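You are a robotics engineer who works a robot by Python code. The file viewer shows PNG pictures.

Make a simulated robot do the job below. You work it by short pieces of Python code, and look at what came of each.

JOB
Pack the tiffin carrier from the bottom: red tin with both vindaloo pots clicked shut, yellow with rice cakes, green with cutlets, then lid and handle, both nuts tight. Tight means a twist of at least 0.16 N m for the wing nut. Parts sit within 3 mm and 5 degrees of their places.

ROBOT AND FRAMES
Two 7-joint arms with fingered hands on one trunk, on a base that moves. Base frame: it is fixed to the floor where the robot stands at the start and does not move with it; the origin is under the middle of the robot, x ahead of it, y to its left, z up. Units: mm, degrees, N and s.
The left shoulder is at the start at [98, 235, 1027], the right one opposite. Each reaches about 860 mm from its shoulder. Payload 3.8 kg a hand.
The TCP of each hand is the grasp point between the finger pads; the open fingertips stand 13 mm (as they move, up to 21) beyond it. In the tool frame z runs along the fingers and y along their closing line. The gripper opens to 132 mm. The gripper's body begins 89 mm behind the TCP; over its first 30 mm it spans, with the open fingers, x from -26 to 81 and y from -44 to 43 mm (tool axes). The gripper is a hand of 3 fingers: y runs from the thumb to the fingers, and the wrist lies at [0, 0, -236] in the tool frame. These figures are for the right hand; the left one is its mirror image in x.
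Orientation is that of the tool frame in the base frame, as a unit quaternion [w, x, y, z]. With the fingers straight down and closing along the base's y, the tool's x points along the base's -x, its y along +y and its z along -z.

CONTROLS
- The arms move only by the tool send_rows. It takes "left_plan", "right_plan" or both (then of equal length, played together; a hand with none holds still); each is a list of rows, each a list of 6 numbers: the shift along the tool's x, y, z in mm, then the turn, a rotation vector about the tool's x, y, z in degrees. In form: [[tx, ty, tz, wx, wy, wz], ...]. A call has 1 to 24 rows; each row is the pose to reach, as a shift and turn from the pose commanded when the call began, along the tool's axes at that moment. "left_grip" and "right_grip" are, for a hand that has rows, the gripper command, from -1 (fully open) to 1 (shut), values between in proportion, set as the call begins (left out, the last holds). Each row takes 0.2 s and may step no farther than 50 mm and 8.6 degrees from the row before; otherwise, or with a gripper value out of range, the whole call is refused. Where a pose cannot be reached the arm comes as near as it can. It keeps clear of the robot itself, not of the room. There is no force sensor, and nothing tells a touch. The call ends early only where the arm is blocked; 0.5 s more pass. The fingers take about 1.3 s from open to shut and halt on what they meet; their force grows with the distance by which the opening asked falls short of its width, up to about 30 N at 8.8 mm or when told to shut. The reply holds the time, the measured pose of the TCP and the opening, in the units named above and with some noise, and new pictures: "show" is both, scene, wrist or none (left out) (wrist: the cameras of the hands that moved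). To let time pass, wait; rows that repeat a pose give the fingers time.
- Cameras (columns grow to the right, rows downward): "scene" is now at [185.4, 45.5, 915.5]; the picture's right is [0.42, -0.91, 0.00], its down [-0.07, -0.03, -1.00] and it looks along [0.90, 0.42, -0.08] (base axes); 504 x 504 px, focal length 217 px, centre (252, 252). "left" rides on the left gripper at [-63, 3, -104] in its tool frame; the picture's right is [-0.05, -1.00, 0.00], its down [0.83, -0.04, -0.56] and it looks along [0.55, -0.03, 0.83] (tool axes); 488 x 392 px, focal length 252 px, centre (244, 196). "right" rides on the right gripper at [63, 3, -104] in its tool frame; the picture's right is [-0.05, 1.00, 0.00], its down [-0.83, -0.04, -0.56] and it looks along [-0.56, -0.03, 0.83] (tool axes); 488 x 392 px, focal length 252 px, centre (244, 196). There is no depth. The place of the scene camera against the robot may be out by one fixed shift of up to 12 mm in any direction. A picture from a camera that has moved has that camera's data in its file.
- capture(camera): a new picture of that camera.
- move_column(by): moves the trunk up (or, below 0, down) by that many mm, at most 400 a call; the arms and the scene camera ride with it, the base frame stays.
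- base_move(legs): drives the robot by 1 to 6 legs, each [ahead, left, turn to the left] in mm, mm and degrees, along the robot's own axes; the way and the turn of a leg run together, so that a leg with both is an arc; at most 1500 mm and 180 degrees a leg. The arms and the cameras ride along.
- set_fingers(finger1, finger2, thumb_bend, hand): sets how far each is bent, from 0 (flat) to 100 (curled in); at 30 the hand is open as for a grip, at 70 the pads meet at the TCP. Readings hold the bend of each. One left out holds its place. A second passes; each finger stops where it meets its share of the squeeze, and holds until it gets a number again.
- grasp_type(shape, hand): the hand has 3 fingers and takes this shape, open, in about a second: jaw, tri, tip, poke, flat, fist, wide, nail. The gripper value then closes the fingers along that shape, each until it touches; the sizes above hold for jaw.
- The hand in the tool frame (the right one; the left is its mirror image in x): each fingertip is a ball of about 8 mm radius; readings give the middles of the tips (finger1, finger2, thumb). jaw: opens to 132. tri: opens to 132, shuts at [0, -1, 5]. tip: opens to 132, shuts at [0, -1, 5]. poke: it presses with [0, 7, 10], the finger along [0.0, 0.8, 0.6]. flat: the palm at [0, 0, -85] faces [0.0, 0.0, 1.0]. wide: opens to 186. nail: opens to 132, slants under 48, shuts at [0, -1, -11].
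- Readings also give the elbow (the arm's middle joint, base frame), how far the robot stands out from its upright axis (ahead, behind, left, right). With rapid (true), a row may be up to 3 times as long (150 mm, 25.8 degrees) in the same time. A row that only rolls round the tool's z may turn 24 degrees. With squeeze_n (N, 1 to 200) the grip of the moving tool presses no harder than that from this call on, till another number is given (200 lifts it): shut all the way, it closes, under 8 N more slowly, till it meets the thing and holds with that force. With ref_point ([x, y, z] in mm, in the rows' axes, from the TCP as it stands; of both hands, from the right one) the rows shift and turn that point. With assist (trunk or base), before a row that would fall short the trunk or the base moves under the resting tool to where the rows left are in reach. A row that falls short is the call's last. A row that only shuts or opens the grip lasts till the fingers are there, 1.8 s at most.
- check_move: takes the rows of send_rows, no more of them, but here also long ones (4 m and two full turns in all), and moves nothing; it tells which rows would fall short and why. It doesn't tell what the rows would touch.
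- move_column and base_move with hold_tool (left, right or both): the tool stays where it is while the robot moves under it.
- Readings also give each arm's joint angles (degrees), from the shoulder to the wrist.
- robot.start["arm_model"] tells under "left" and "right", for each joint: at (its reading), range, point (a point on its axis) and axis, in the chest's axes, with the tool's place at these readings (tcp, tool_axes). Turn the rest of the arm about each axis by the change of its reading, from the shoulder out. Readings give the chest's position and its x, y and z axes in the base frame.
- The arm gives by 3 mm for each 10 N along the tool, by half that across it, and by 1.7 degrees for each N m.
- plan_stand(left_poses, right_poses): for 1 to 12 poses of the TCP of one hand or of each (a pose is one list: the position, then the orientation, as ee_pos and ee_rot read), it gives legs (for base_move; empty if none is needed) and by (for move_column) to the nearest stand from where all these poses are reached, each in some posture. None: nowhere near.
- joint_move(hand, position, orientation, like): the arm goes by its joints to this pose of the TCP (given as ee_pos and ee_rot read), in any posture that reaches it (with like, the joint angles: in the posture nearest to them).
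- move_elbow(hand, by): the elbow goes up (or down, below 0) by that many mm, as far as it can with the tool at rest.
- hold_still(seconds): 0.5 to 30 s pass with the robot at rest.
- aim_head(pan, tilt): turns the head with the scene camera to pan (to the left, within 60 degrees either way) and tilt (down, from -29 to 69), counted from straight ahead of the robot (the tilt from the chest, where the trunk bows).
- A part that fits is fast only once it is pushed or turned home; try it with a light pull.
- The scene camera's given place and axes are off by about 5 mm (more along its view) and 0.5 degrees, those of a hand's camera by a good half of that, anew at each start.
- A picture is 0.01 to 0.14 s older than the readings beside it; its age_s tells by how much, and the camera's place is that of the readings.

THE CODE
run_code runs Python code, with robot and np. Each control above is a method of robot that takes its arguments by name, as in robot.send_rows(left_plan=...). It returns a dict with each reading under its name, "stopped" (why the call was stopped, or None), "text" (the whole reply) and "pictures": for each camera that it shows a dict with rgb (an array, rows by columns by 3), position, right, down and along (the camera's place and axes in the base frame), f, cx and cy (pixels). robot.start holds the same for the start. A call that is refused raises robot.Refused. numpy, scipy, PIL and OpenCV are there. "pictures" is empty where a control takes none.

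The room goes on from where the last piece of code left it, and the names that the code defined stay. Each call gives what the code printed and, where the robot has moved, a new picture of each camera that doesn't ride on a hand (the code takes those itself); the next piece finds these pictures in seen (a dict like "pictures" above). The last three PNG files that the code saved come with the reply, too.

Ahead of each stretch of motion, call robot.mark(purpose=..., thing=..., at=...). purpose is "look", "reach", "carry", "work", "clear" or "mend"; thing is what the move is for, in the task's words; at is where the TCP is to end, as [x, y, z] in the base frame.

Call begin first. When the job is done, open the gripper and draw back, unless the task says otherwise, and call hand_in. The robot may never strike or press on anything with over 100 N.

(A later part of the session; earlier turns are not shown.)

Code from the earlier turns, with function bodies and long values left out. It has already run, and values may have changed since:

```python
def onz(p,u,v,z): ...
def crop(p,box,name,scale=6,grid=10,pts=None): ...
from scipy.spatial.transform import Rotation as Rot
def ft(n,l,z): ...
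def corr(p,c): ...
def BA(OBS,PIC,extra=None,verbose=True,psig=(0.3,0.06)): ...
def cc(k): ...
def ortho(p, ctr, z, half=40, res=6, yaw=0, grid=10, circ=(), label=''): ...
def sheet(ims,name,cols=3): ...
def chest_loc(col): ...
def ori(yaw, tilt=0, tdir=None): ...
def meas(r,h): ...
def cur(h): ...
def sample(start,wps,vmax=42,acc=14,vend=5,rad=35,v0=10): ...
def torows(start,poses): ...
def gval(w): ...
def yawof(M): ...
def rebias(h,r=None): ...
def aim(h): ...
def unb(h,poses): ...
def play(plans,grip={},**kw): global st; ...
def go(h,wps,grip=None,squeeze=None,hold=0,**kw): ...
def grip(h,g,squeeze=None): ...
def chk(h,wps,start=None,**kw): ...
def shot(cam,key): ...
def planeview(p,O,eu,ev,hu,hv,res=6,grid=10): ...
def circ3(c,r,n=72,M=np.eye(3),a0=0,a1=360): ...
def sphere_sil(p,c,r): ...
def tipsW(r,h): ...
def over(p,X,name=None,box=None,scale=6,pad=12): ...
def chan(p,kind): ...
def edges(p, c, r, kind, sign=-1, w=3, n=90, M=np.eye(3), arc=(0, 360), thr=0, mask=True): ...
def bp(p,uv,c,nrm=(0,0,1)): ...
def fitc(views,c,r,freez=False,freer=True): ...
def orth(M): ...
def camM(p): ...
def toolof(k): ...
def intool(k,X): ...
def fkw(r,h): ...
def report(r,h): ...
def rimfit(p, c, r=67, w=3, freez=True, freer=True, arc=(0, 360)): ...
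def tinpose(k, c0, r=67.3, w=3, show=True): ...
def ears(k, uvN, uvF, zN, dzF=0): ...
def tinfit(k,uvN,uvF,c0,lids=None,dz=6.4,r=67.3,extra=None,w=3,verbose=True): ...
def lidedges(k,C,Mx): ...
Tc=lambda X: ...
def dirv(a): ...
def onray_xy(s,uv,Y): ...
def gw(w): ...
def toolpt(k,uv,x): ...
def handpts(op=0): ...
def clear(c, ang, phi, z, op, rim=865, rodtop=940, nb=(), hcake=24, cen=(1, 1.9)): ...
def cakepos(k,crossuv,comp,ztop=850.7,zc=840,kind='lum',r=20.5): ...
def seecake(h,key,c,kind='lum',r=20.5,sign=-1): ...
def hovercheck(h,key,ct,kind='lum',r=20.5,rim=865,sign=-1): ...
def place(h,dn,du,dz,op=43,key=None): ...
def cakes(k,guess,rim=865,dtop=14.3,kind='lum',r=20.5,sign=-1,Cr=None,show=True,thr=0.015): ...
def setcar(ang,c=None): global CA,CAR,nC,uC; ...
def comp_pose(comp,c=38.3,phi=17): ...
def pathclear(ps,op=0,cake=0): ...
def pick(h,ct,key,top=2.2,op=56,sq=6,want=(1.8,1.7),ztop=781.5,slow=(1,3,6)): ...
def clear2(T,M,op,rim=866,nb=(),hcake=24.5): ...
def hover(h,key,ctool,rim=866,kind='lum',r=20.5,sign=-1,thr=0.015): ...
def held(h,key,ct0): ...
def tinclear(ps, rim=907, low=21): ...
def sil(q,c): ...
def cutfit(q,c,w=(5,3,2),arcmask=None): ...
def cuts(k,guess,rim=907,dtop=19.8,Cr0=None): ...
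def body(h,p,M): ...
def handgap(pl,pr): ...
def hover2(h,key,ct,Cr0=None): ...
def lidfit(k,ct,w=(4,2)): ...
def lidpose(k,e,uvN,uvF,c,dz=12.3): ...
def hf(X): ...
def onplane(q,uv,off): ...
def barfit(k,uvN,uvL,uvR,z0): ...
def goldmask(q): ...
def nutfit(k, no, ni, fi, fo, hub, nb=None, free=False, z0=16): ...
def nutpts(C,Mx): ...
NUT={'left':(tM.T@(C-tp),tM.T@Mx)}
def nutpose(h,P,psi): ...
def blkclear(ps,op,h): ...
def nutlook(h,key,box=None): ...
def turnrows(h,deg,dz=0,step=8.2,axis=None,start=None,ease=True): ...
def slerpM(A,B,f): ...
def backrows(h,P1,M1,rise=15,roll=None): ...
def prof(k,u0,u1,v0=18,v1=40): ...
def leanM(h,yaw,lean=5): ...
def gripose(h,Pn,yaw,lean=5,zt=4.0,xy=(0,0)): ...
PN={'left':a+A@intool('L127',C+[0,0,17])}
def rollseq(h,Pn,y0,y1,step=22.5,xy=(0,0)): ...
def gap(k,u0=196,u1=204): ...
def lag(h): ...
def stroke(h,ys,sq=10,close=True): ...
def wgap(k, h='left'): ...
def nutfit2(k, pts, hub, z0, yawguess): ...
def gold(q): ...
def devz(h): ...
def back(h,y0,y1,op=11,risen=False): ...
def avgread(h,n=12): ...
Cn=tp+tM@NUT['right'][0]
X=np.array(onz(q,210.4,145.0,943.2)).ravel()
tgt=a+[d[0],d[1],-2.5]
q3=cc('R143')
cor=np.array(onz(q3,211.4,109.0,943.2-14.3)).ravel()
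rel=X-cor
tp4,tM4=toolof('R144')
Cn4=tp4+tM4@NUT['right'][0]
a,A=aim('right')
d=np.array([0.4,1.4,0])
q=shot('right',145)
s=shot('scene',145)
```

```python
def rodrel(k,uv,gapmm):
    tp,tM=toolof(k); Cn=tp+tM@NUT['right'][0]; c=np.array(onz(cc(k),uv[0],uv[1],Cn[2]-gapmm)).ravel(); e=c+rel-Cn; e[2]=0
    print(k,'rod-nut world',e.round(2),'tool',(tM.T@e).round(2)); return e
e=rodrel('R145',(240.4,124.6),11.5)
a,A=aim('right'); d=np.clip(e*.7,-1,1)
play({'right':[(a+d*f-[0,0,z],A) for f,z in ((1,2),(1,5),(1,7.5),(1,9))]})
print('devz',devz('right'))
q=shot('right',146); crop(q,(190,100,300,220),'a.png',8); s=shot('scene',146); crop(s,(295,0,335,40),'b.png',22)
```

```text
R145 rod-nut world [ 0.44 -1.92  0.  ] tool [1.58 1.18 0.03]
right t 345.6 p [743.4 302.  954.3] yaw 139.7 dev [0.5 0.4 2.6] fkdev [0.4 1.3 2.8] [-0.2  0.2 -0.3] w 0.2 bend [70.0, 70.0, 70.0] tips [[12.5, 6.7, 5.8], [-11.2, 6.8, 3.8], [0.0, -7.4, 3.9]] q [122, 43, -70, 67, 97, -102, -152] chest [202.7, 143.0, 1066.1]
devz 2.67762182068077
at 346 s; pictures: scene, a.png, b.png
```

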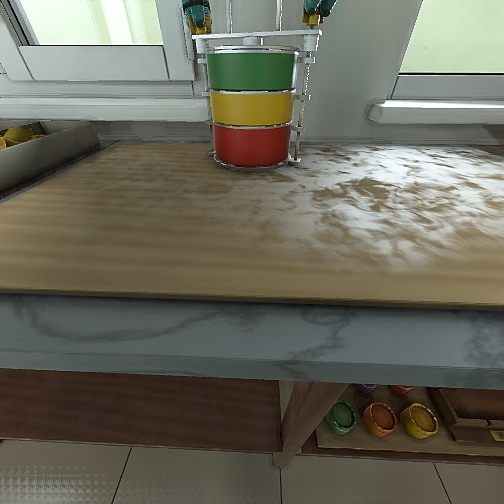

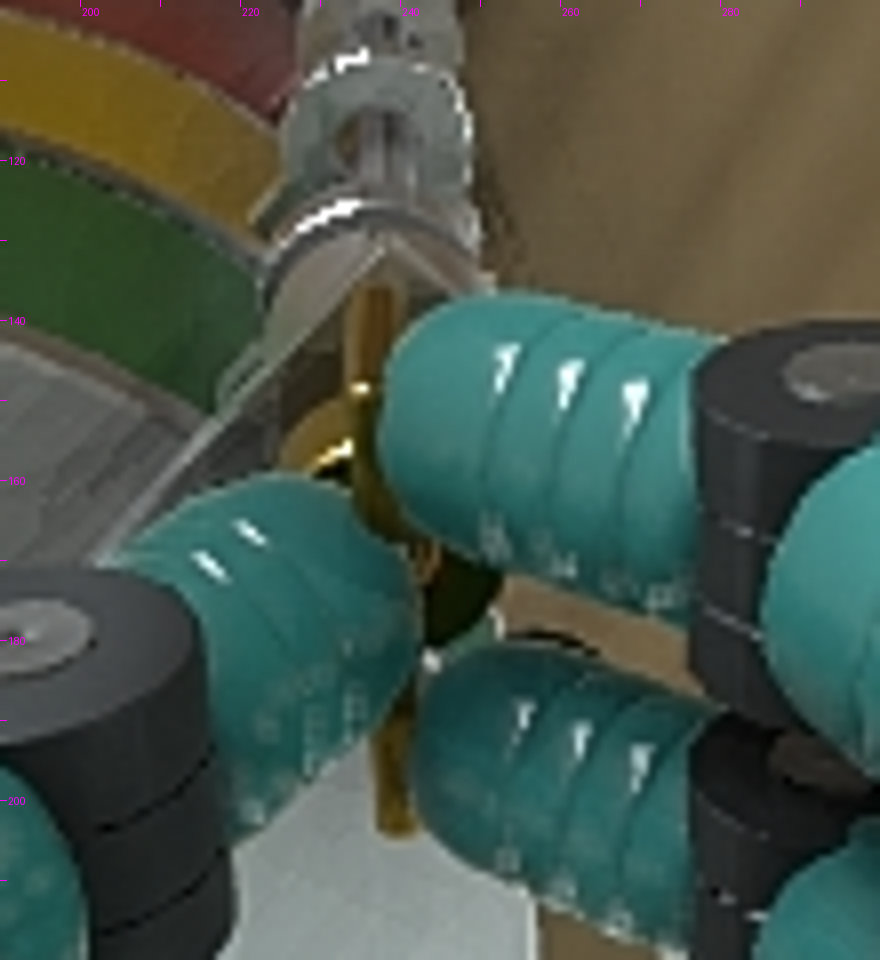

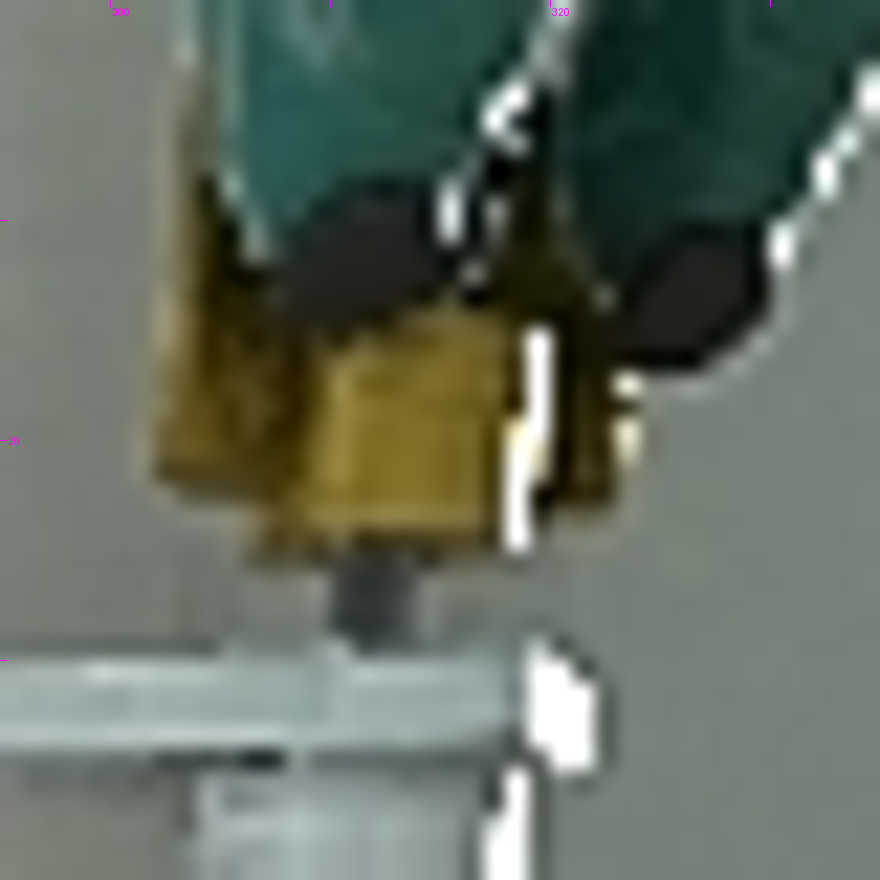

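```python
def gapr(k,u0=308,u1=316,vb0=22,vb1=44):
    I=np.asarray(cc(k)['rgb']).astype(float)[:,u0:u1].mean(1); g=(I[:,0]+I[:,1])/2-I[:,2]; L=I.mean(1); B=I[:,2]
    top=B[vb0:vb1].max(); vb=vb0+int(np.argmax(B[vb0:vb1]>0.85*top)); lo=B[vb-2]
    vbar=vb+1-np.clip((B[vb]-lo)/(top-lo),0,1)-np.clip((B[vb-1]-lo)/(top-lo),0,1)
    pk=g[vb-10:vb].max(); v=vb
    while g[v]<pk/2: v-=1
    vn=v+.5+(g[v]-pk/2)/(g[v]-g[v+1]); print(k,'nut %.2f bar %.2f gap %.2f px'%(vn,vbar,vbar-vn)); return vbar-vn
gapr('S146')
a,A=aim('right'); ax=a+A@np.array([1.3,-1.5,4.0]); print(a,ax)
LEAN=9
PN['right']=ax+[0,0,1.0]
rows=[]
ys=np.r_[136,np.linspace(129,36,13)]
for y in ys:
    f=np.clip((100-y)/64,0,1); g=(140-y)/104
    rows.append(gripose('right',ax+[0,0,g],y,9*f,xy=(1.3*(1-f),-1.5*(1-f))))
rows+=[gripose('right',PN['right'],y,9) for y in (22,2,-18,-35,-44)]
print(blkclear(rows,-18,'right'),handgap([aim('left')],rows))
print([round(float(np.degrees(Rot.from_matrix(rows[i][1].T@rows[i+1][1]).magnitude())),1) for i in range(len(rows)-1)])
robot.mark(purpose='work',thing='second wing nut',at=rows[-1][0].round(0).tolist())
play({'right':rows}); print('lag',lag('right'),'devz',devz('right'))
q=shot('right',147); crop(q,(170,90,320,230),'a.png',6); s=shot('scene',147); crop(s,(295,0,335,40),'b.png',22); gapr('S147')
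```

```text
S146 nut 24.49 bar 29.67 gap 5.18 px
[742.85756058 301.5966833  951.71255446] [744.77258016 301.85647379 947.68698507]
[20, 23, 26, 30, 29, 27, 25, 23, 20, 17, 13, 9, 5, 7, 7, 8, 6, 6, 10] [42, 42, 42, 42, 41, 42, 44, 45, 47, 49, 51, 53, 55, 57, 57, 57, 57, 57, 51]
[7.0, 7.7, 7.7, 7.7, 7.8, 7.8, 7.8, 7.8, 7.8, 7.8, 7.8, 7.8, 7.8, 14.0, 20.0, 20.0, 17.0, 9.0]
right t 349.8 p [745.  301.6 955.4] yaw -44.2 dev [0.2 0.4 2.8] fkdev [ 0.1 -0.2  2.3] [-0.3  0.5  0.1] w 0.2 bend [70.0, 70.0, 70.0] tips [[12.5, 6.7, 5.8], [-11.3, 8.1, 5.4], [0.1, -8.0, 3.9]] q [123, 51, -75, 75, 104, -89, 32] chest [203.2, 141.5, 1066.2]
lag 3.3 devz 2.5387266092324126
S147 nut 25.86 bar 30.23 gap 4.37 px
at 350 s; pictures: scene, a.png, b.png
```

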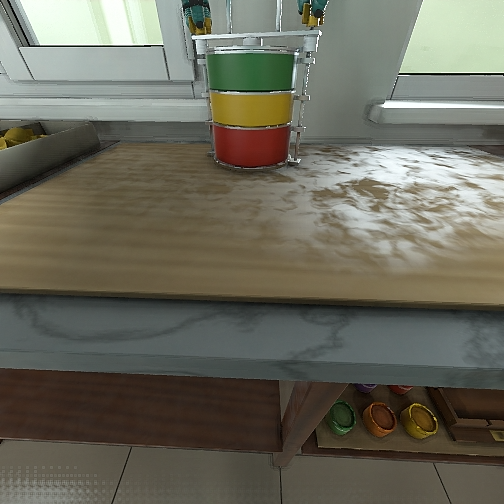

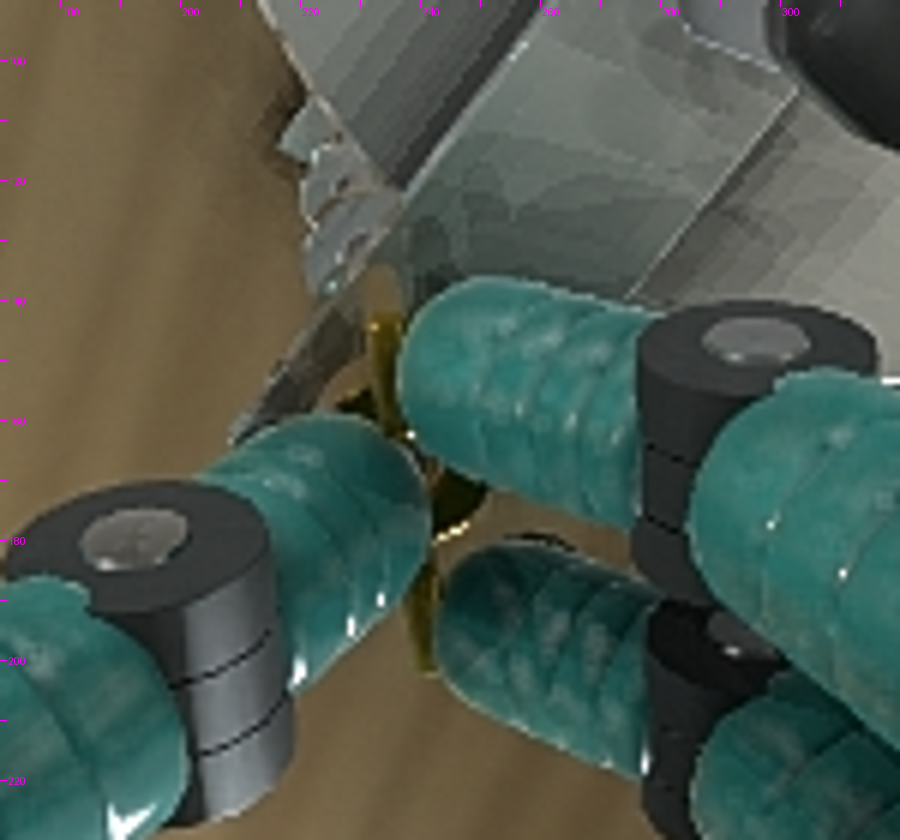

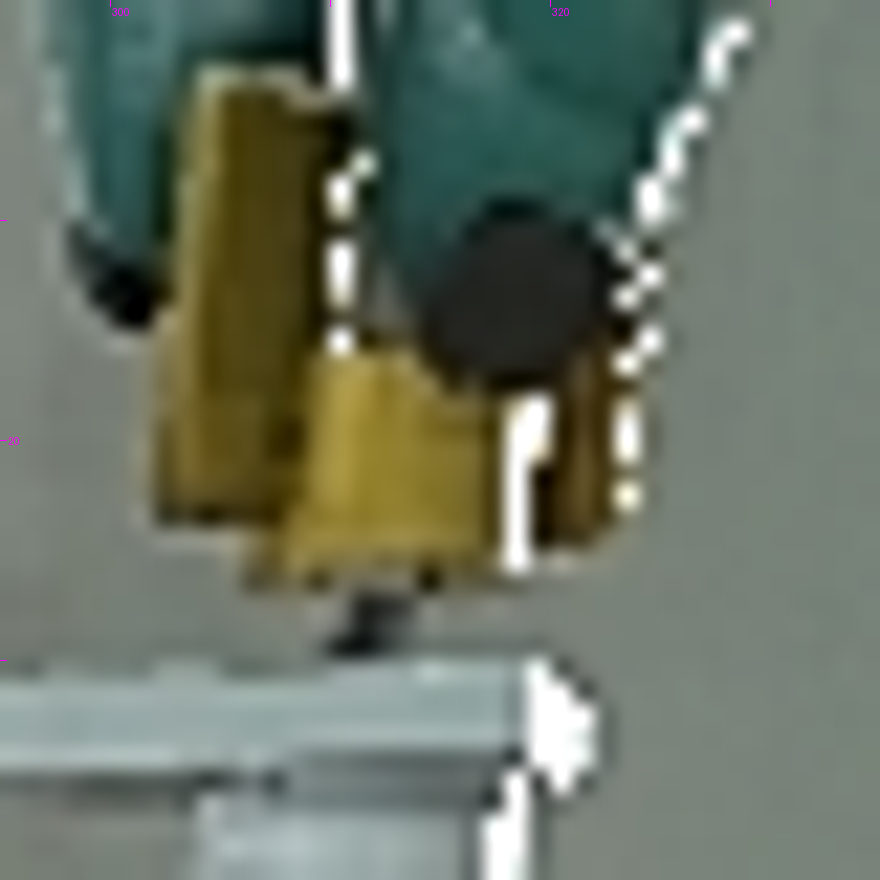

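```python
C,Mx=nutfit2('R147',[((15.7,18),(234.2,142.0)),((-15.7,18),(241.5,202.5)),((15.7,2.5),(233.3,134.3))],[(251.2,171.2),(247.5,177.5),(243.3,179.5),(227.5,156.7)],22,140)
print('at base+17 tool',intool('R147',C+[0,0,17]).round(2))
over(q,nutpts(C,Mx),'a.png',box=(205,120,285,220),scale=10)
crop(q,(205,120,285,220),'b.png',10)
for k in ('L137',):
    qq=cc(k); crop(qq,(205,120,285,220),'c.png',10)
```

```text
R147 base tool [ 1.81 -2.55 21.76] [742.5 305.1 934.4] wings 138.4 res 0.7
at base+17 tool [ 3.9  -0.98  4.96]
at 350 s; pictures: a.png, b.png, c.png
```

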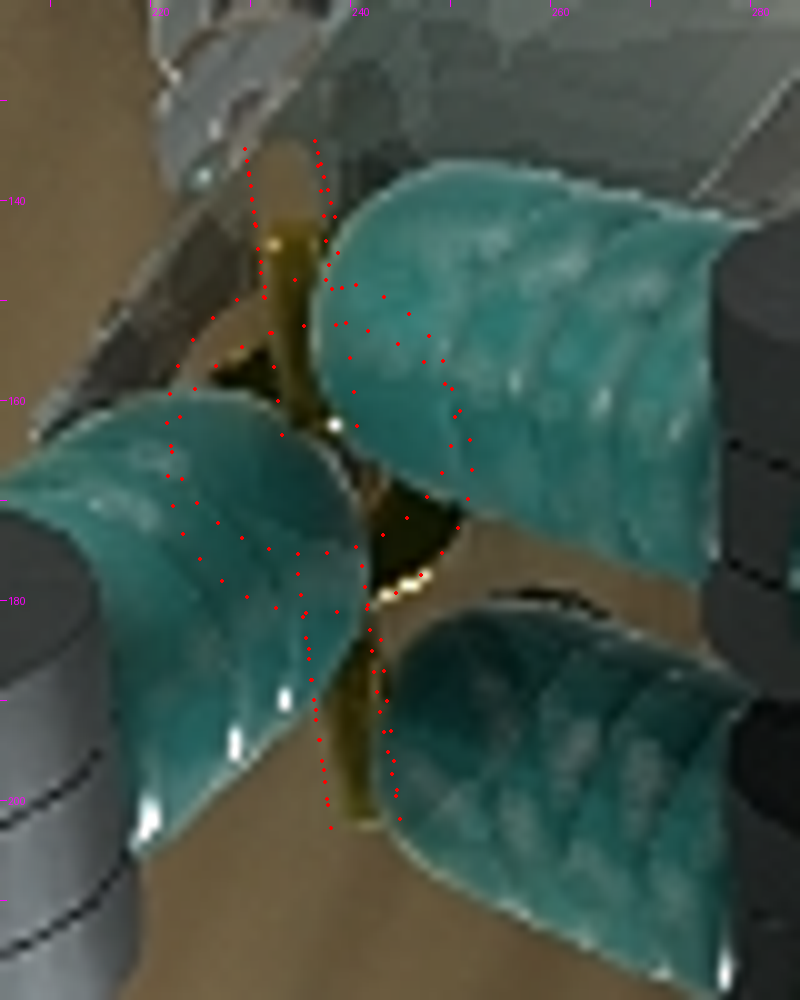

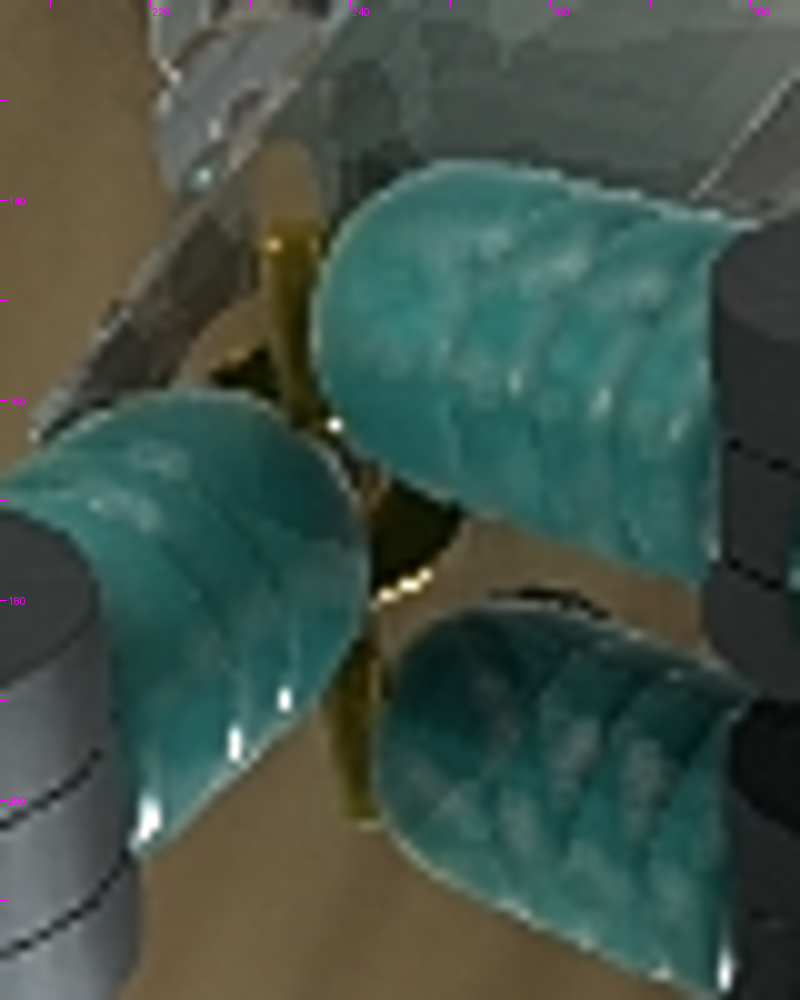

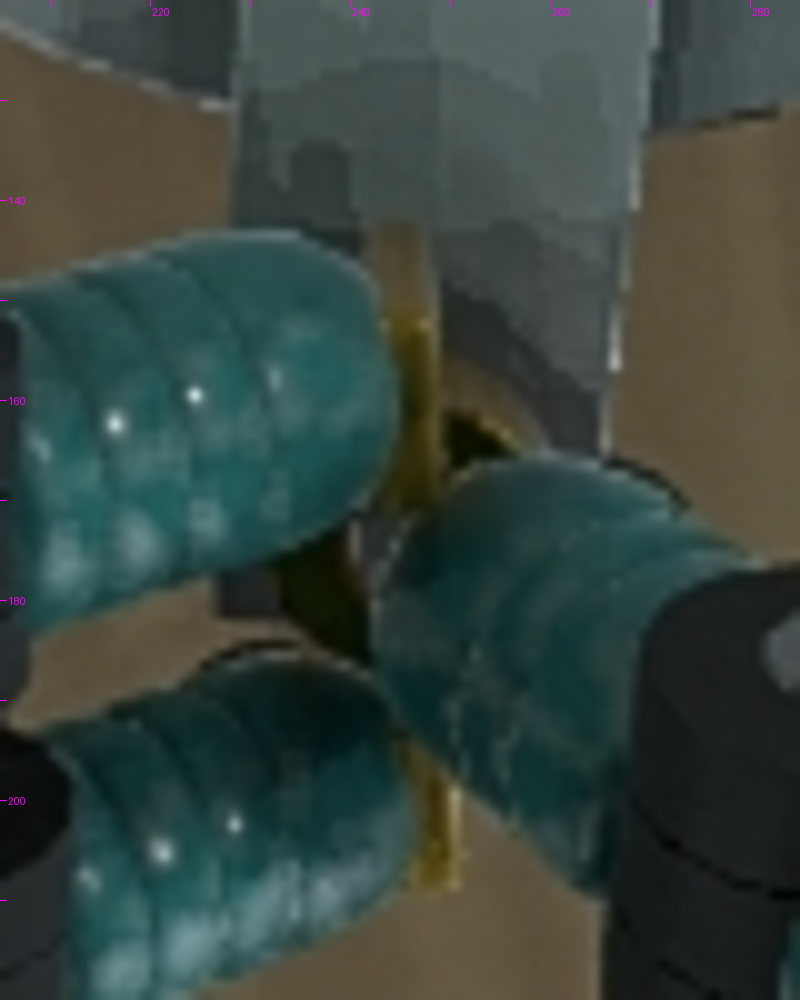

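```python
PN['right']=PN['right']+[-1.5,0.7,-0.5]; RISE=22; print(PN)
robot.mark(purpose='work',thing='second wing nut',at=(PN['right']+[0,0,4]).round(0).tolist())
ok=back('right',-44,140)
q=shot('right',148); crop(q,(195,115,295,220),'a.png',9); s=shot('scene',148); crop(s,(295,0,335,40),'b.png',22)
```

```text
{'left': array([729.8, 467.7, 944.5]), 'right': array([743.27258016, 302.55647379, 948.18698507])}
right t 353.6 p [744.1 301.1 951.6] yaw 139.4 dev [ 0.8 -0.8 -0.5] fkdev [ 0.5  0.2 -1.2] [-0.2  0.7 -0.2] w 11.2 bend [67.0, 67.0, 67.0] tips [[12.0, 12.7, 5.2], [-11.5, 12.6, 5.3], [-0.3, -15.7, 4.3]] q [117, 49, -65, 76, 97, -95, -151] chest [203.7, 142.9, 1064.1]
   devz -0.8
at 354 s; pictures: scene, a.png, b.png
```

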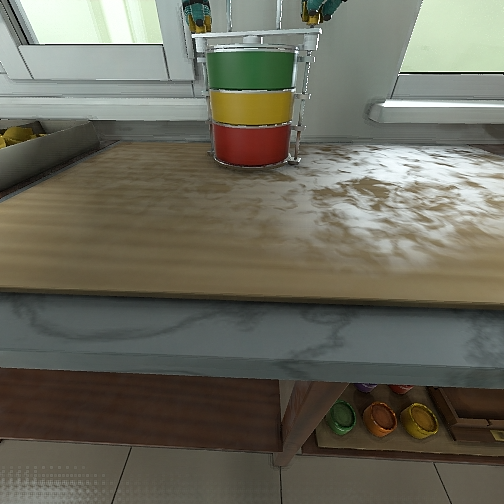

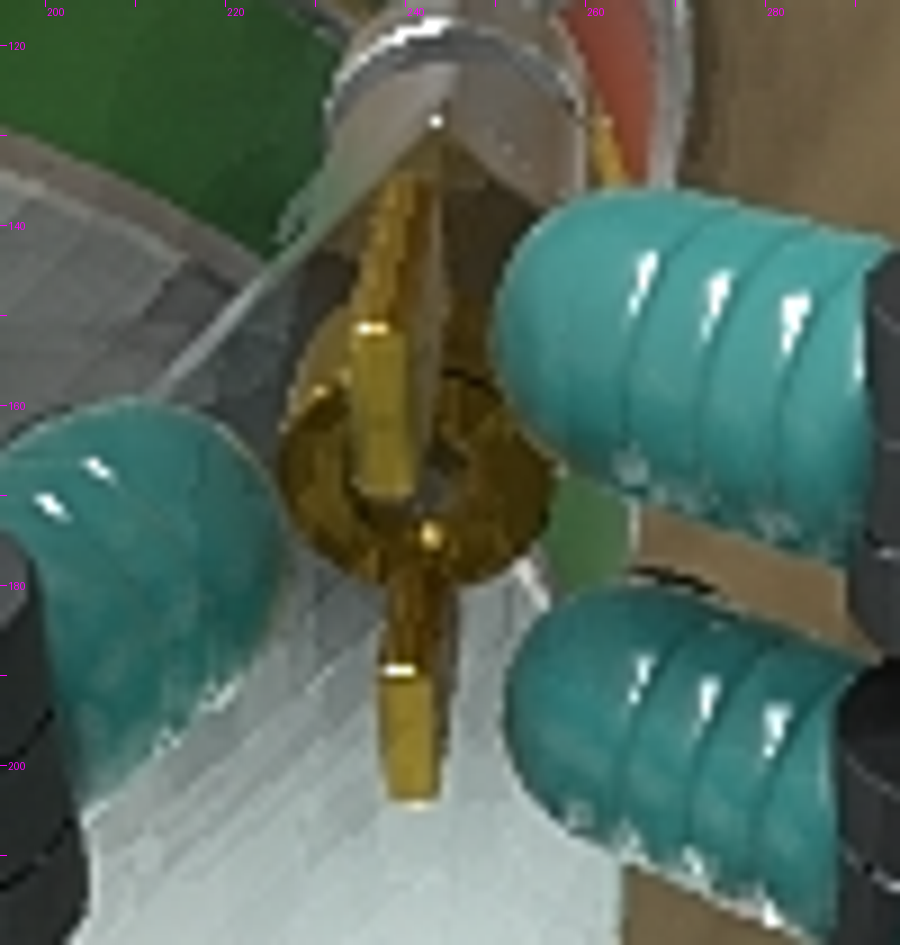

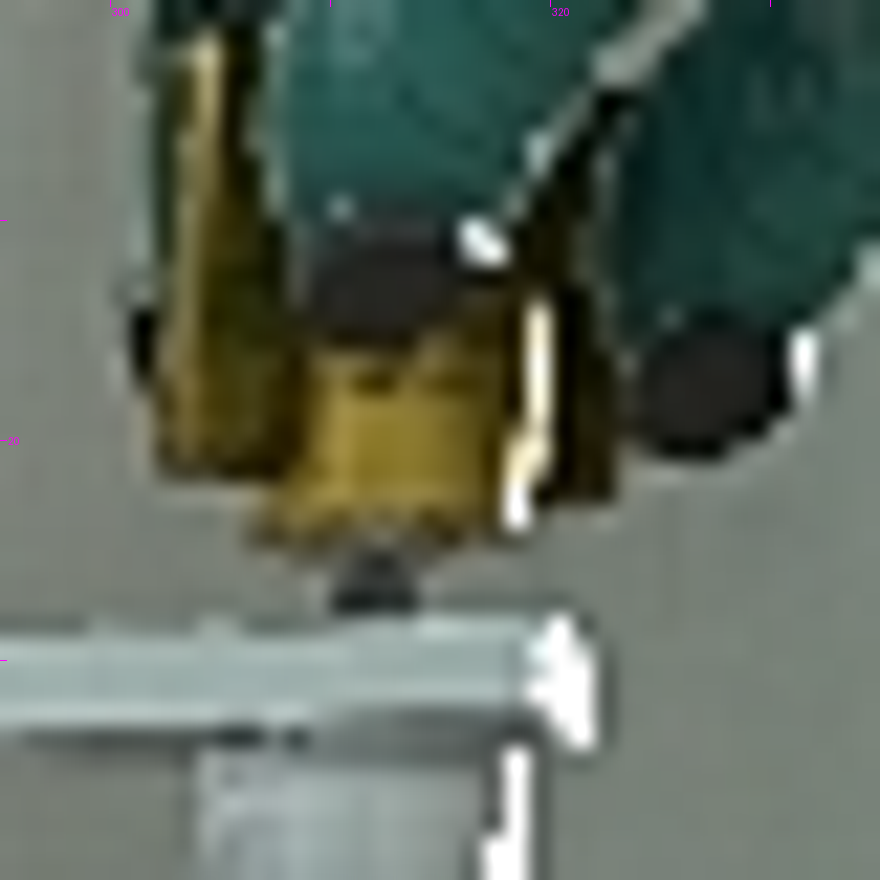

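```python
C,Mx=nutfit2('R148',[((15.7,18),(237.0,150.9)),((5.6,18),(238.0,170.2)),((-5.6,18),(240.0,189.1)),((-15.7,18),(240.9,204.2)),((15.7,2.5),(240.3,134.8))],[(225.8,167.2),(256.7,168.3),(250.6,178.3),(232.8,177.8)],21,320)
t17=intool('R148',C+[0,0,17]); print('at base+17 tool',t17.round(2))
e=t17-[1.7,-0.6,4.0]; tp,tM=toolof('R148'); ew=tM@e; print('world corr',ew.round(2))
if np.linalg.norm(ew[:2])<2.0:
    PN['right']=PN['right']+np.r_[ew[:2]*.5,np.clip(ew[2],-1,1)]
    a,A=gripose('right',PN['right'],140,LEAN)
    play({'right':[(a,A)]+rollseq('right',PN['right'],140,-44)},{'right':1},squeeze_n=10); print('lag',lag('right'),devz('right'),PN['right'])
q=shot('right',149); crop(q,(195,115,295,220),'a.png',9); s=shot('scene',149); crop(s,(295,0,335,40),'b.png',22); gapr('S148'); gapr('S149')
```

```text
R148 base tool [ 4.52  1.23 19.  ] [746.2 301.2 933.2] wings 319.4 res 0.49
at base+17 tool [ 2.53 -0.43  2.2 ]
world corr [ 0.57 -0.92  1.67]
right t 356.2 p [744.4 300.5 953.9] yaw -44.4 dev [ 0.8 -1.   0.8] fkdev [ 0.4 -1.  -1.2] [-0.4  0.3 -0. ] w 1.7 bend [70.0, 70.0, 71.0] tips [[12.1, 8.1, 4.5], [-12.1, 7.8, 4.9], [0.0, -6.9, 3.3]] q [123, 51, -73, 76, 103, -90, 32] chest [204.1, 142.3, 1061.3]
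lag -0.7 -0.19982331706364675 [743.55700258 302.09482281 949.18698507]
S148 nut 23.96 bar 28.28 gap 4.32 px
S149 nut 21.52 bar 25.39 gap 3.88 px
at 356 s; pictures: scene, a.png, b.png
```

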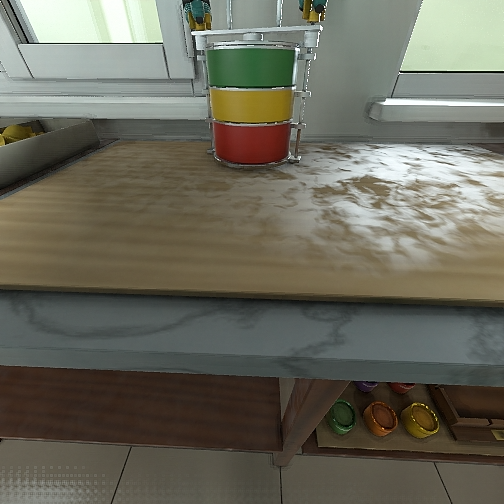

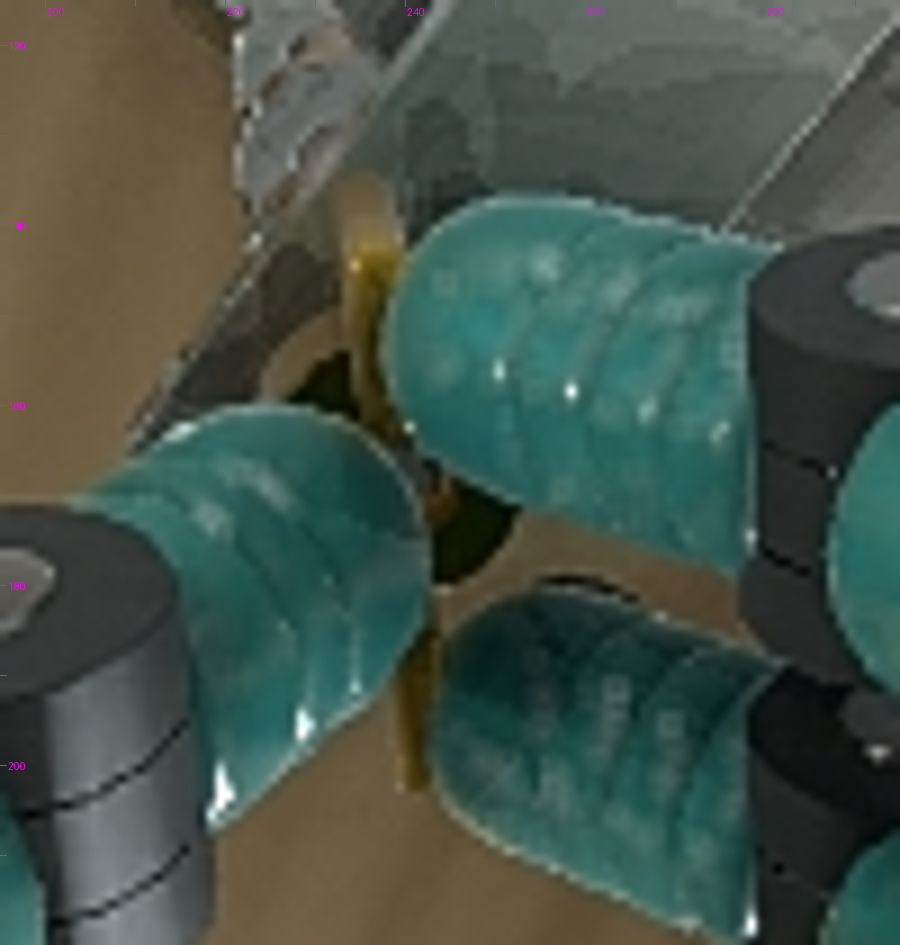

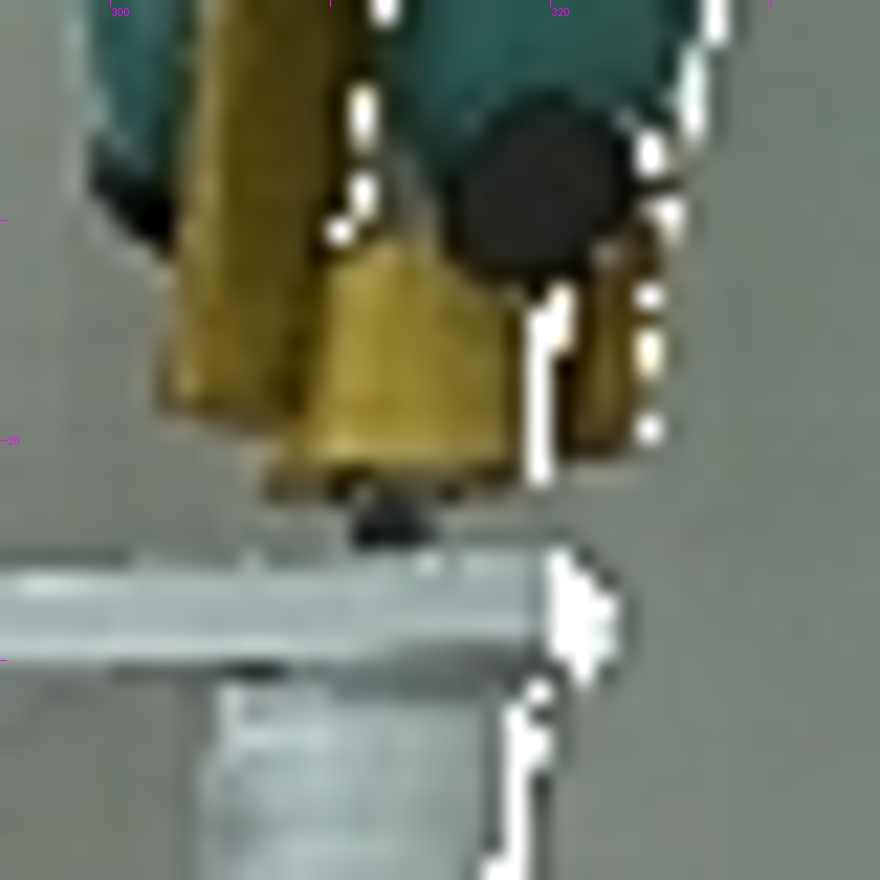

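```python
for i in range(3):
    PN['right'][2]-=0.55
    robot.mark(purpose='work',thing='second wing nut',at=(PN['right']+[0,0,4]).round(0).tolist())
    ok=back('right',-44,140)
    if not ok: break
    ok=stroke('right',[140,-44])
    s=shot('scene',150+i); gapr('S%d'%(150+i)); q=shot('right',150+i)
    if not ok or lag('right')<-12: break
crop(q,(195,115,295,220),'a.png',9); crop(s,(295,0,335,40),'b.png',22)
```

```text
right t 359.8 p [743.4 301.1 953.4] yaw 139.6 dev [-0.2 -0.4  0.8] fkdev [ 0.2 -1.8  2.1] [-0.4  0.4 -0.1] w 11.1 bend [67.0, 67.0, 67.0] tips [[11.1, 12.9, 4.5], [-11.2, 12.7, 4.7], [0.2, -14.7, 4.4]] q [117, 49, -64, 76, 97, -95, -151] chest [203.1, 142.1, 1066.9]
   devz 1.5
right t 362.6 p [744.4 301.  954.6] yaw -44.5 dev [ 0.8 -0.5  2. ] fkdev [1.  0.9 0.5] [-0.3 -0.1 -0.2] w 0.0 bend [70.0, 70.0, 71.0] tips [[11.7, 7.0, 5.7], [-12.3, 6.7, 5.0], [-0.2, -7.9, 4.4]] q [122, 51, -73, 76, 102, -90, 33] chest [204.1, 143.7, 1064.4]
   lag -0.7
S150 nut 24.27 bar 27.43 gap 3.16 px
right t 366.4 p [743.8 302.8 952. ] yaw 139.6 dev [ 0.2  1.3 -0. ] fkdev [ 1.   0.4 -0.1] [-0.5  0.4 -0.1] w 12.1 bend [67.0, 67.0, 66.0] tips [[11.6, 13.3, 4.5], [-12.0, 14.4, 5.1], [-0.3, -13.7, 4.1]] q [116, 49, -63, 76, 96, -96, -151] chest [203.9, 143.0, 1065.8]
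   devz -0.1
right t 369.5 p [744.3 301.6 952.3] yaw -44.5 dev [0.7 0.1 0.3] fkdev [ 0.9 -0.5  0.3] [-0.2  0.5 -0.1] w 1.0 bend [70.0, 70.0, 71.0] tips [[12.3, 8.0, 4.8], [-11.5, 7.1, 5.2], [-0.5, -8.3, 3.0]] q [121, 51, -71, 76, 101, -91, 32] chest [203.1, 142.3, 1064.2]
   lag -2.1
S151 nut 25.40 bar 27.70 gap 2.29 px
right t 373.4 p [744.5 301.5 951.4] yaw 139.4 dev [ 0.9  0.  -0.1] fkdev [ 2.   0.5 -0.8] [-0.3  0.3 -0.2] w 13.0 bend [67.0, 67.0, 66.0] tips [[12.4, 13.5, 4.8], [-11.2, 12.9, 5.5], [0.6, -14.9, 4.4]] q [117, 50, -64, 76, 96, -95, -150] chest [205.3, 143.9, 1061.6]
   devz -0.4
right t 376.5 p [744.3 301.7 951.3] yaw -44.7 dev [ 0.7  0.2 -0.2] fkdev [2.4 0.8 1.8] [-0.3  0.2 -0.3] w 0.0 bend [70.0, 70.0, 70.0] tips [[11.7, 7.0, 5.3], [-12.4, 7.0, 5.3], [-0.8, -8.0, 3.3]] q [121, 51, -70, 76, 100, -92, 33] chest [205.2, 143.8, 1061.3]
   lag -0.0
S152 nut 21.30 bar 23.62 gap 2.31 px
at 377 s; pictures: scene, a.png, b.png
```

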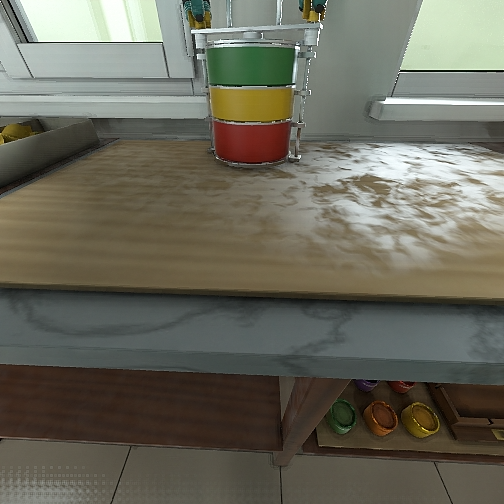

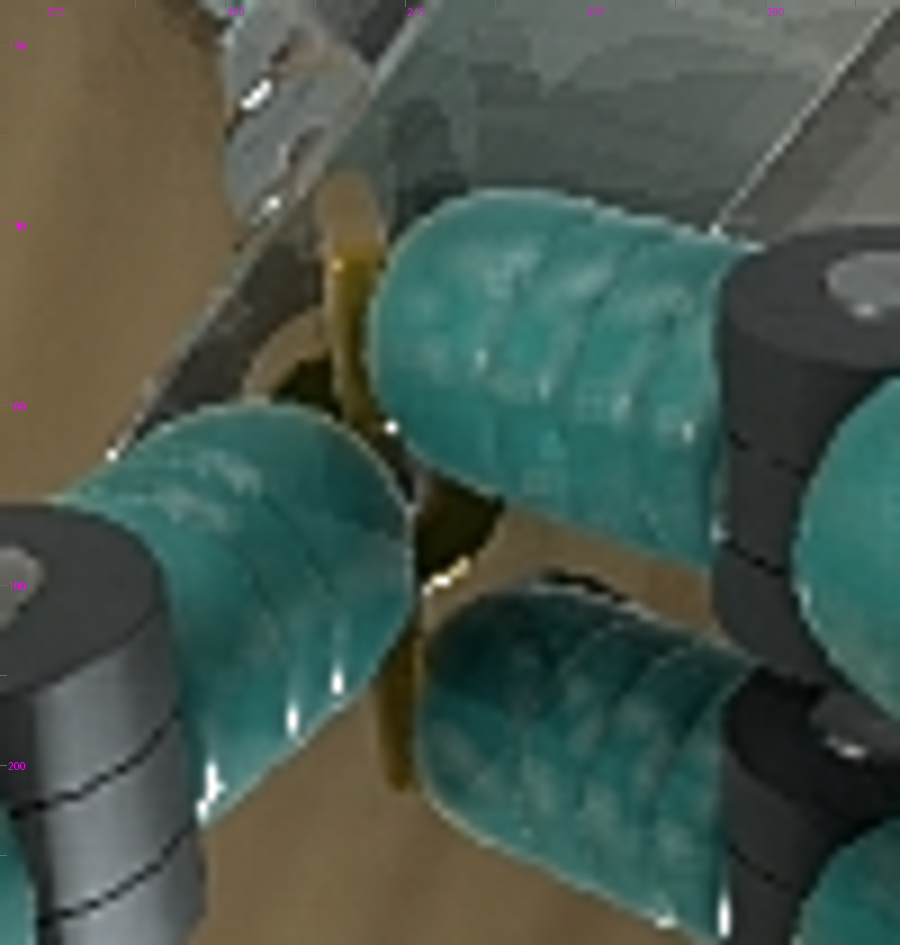

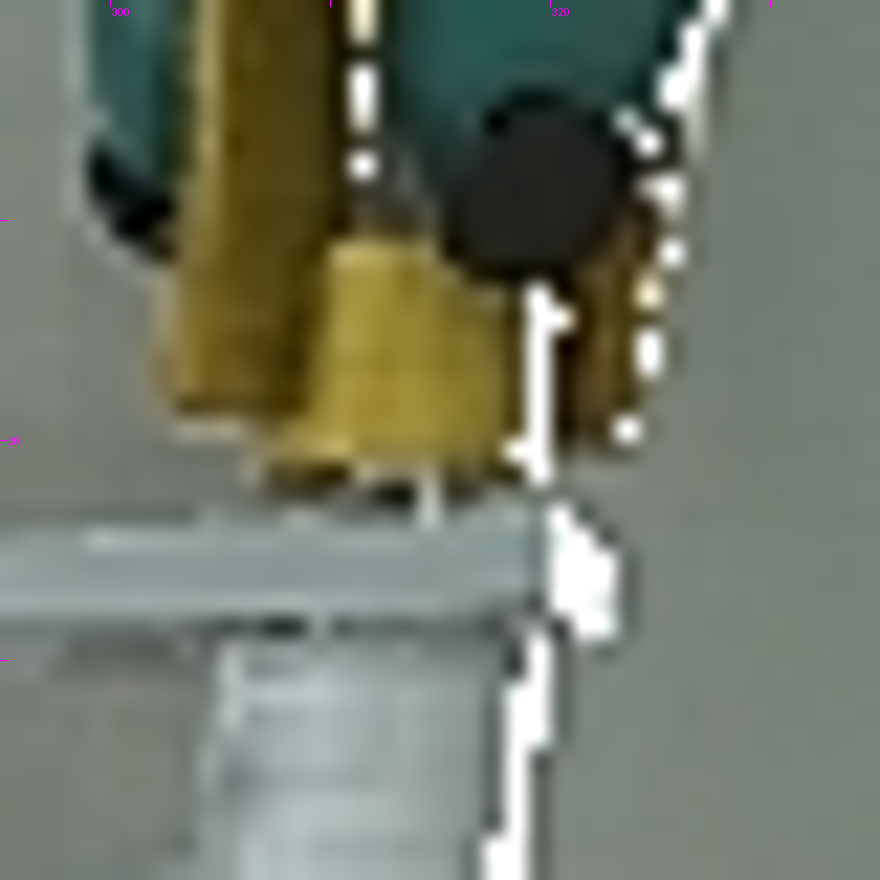

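```python
for i,ys in enumerate(([140,48,-44],[140,80,20,-44])):
    PN['right'][2]-=0.5
    robot.mark(purpose='work',thing='second wing nut',at=(PN['right']+[0,0,4]).round(0).tolist())
    ok=back('right',-44,140)
    if not ok: break
    ok=stroke('right',ys)
    s=shot('scene',153+i); q=shot('right',153+i)
    try: gapr('S%d'%(153+i),vb0=20)
    except Exception as e: print(e)
    if not ok or lag('right')<-12: break
crop(q,(195,115,295,220),'a.png',9); crop(s,(295,0,335,40),'b.png',22)
```

```text
right t 380.2 p [744.3 300.9 951.9] yaw 139.6 dev [ 0.7 -0.6  0.9] fkdev [1.4 0.1 1.2] [-0.1  0.1 -0.1] w 11.1 bend [67.0, 67.0, 66.0] tips [[11.8, 14.5, 5.2], [-11.9, 13.1, 5.4], [-0.7, -13.2, 4.2]] q [116, 49, -62, 76, 95, -96, -151] chest [203.4, 143.2, 1065.4]
   devz 1.0
right t 382.5 p [744.4 300.7 950.7] yaw 48.0 dev [ 0.8 -0.8 -0.3] fkdev [-0.7 -0.  -0.1] [-0.   0.2 -0.3] w 0.0 bend [70.0, 70.0, 70.0] tips [[11.4, 8.1, 6.8], [-11.4, 8.2, 6.2], [-0.3, -7.4, 2.9]] q [118, 50, -66, 76, 98, -94, -58] chest [203.2, 143.5, 1061.0]
   lag 0.2
right t 384.2 p [746.2 301.9 951.8] yaw -44.5 dev [2.6 0.4 0.8] fkdev [1.6 0.1 1.1] [-0.2  0.1 -0.2] w 0.0 bend [70.0, 71.0, 70.0] tips [[11.4, 6.9, 5.5], [-12.1, 7.4, 5.4], [-0.2, -8.2, 2.9]] q [120, 50, -69, 76, 99, -92, 33] chest [203.7, 142.7, 1064.8]
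   lag 1.2
S153 nut 26.29 bar 27.90 gap 1.61 px
right t 388.0 p [744.4 302.4 949.5] yaw 139.3 dev [ 0.8  0.9 -1. ] fkdev [ 0.3 -0.6  0.3] [-0.3 -0.  -0.4] w 10.6 bend [66.0, 67.0, 67.0] tips [[12.7, 14.7, 6.1], [-12.2, 13.1, 5.3], [-0.4, -14.2, 3.8]] q [116, 49, -62, 76, 95, -96, -150] chest [203.6, 141.9, 1063.6]
   devz -0.3
right t 389.6 p [743.1 300.7 951.1] yaw 80.0 dev [-0.5 -0.8  0.6] fkdev [1.3 1.2 0. ] [-0.3  0.  -0.2] w 0.0 bend [70.0, 69.0, 70.0] tips [[12.9, 6.4, 5.7], [-11.3, 9.4, 5.4], [0.1, -6.2, 3.7]] q [117, 49, -63, 76, 96, -96, -90] chest [203.7, 144.1, 1062.9]
   lag 7.1
right t 391.1 p [743.3 300.  951. ] yaw 19.7 dev [-0.3 -1.5  0.5] fkdev [ 1.  -0.1  1.1] [-0.4  0.  -0.5] w 0.0 bend [69.0, 69.0, 70.0] tips [[13.2, 7.6, 6.1], [-11.3, 9.4, 5.4], [0.2, -6.4, 3.7]] q [119, 50, -66, 77, 98, -94, -30] chest [204.2, 143.9, 1060.6]
   lag 4.3
right t 392.2 p [743.2 300.1 950.9] yaw -44.5 dev [-0.4 -1.4  0.4] fkdev [ 1.  -0.5  1.1] [-0.3  0.3 -0.2] w 0.0 bend [70.0, 70.0, 70.0] tips [[13.2, 7.6, 6.1], [-11.5, 8.4, 3.8], [0.2, -6.4, 3.7]] q [118, 50, -67, 76, 99, -93, 33] chest [204.1, 142.5, 1066.1]
   lag 1.9
S154 nut 28.78 bar 29.83 gap 1.05 px
at 392 s; pictures: scene, a.png, b.png
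```

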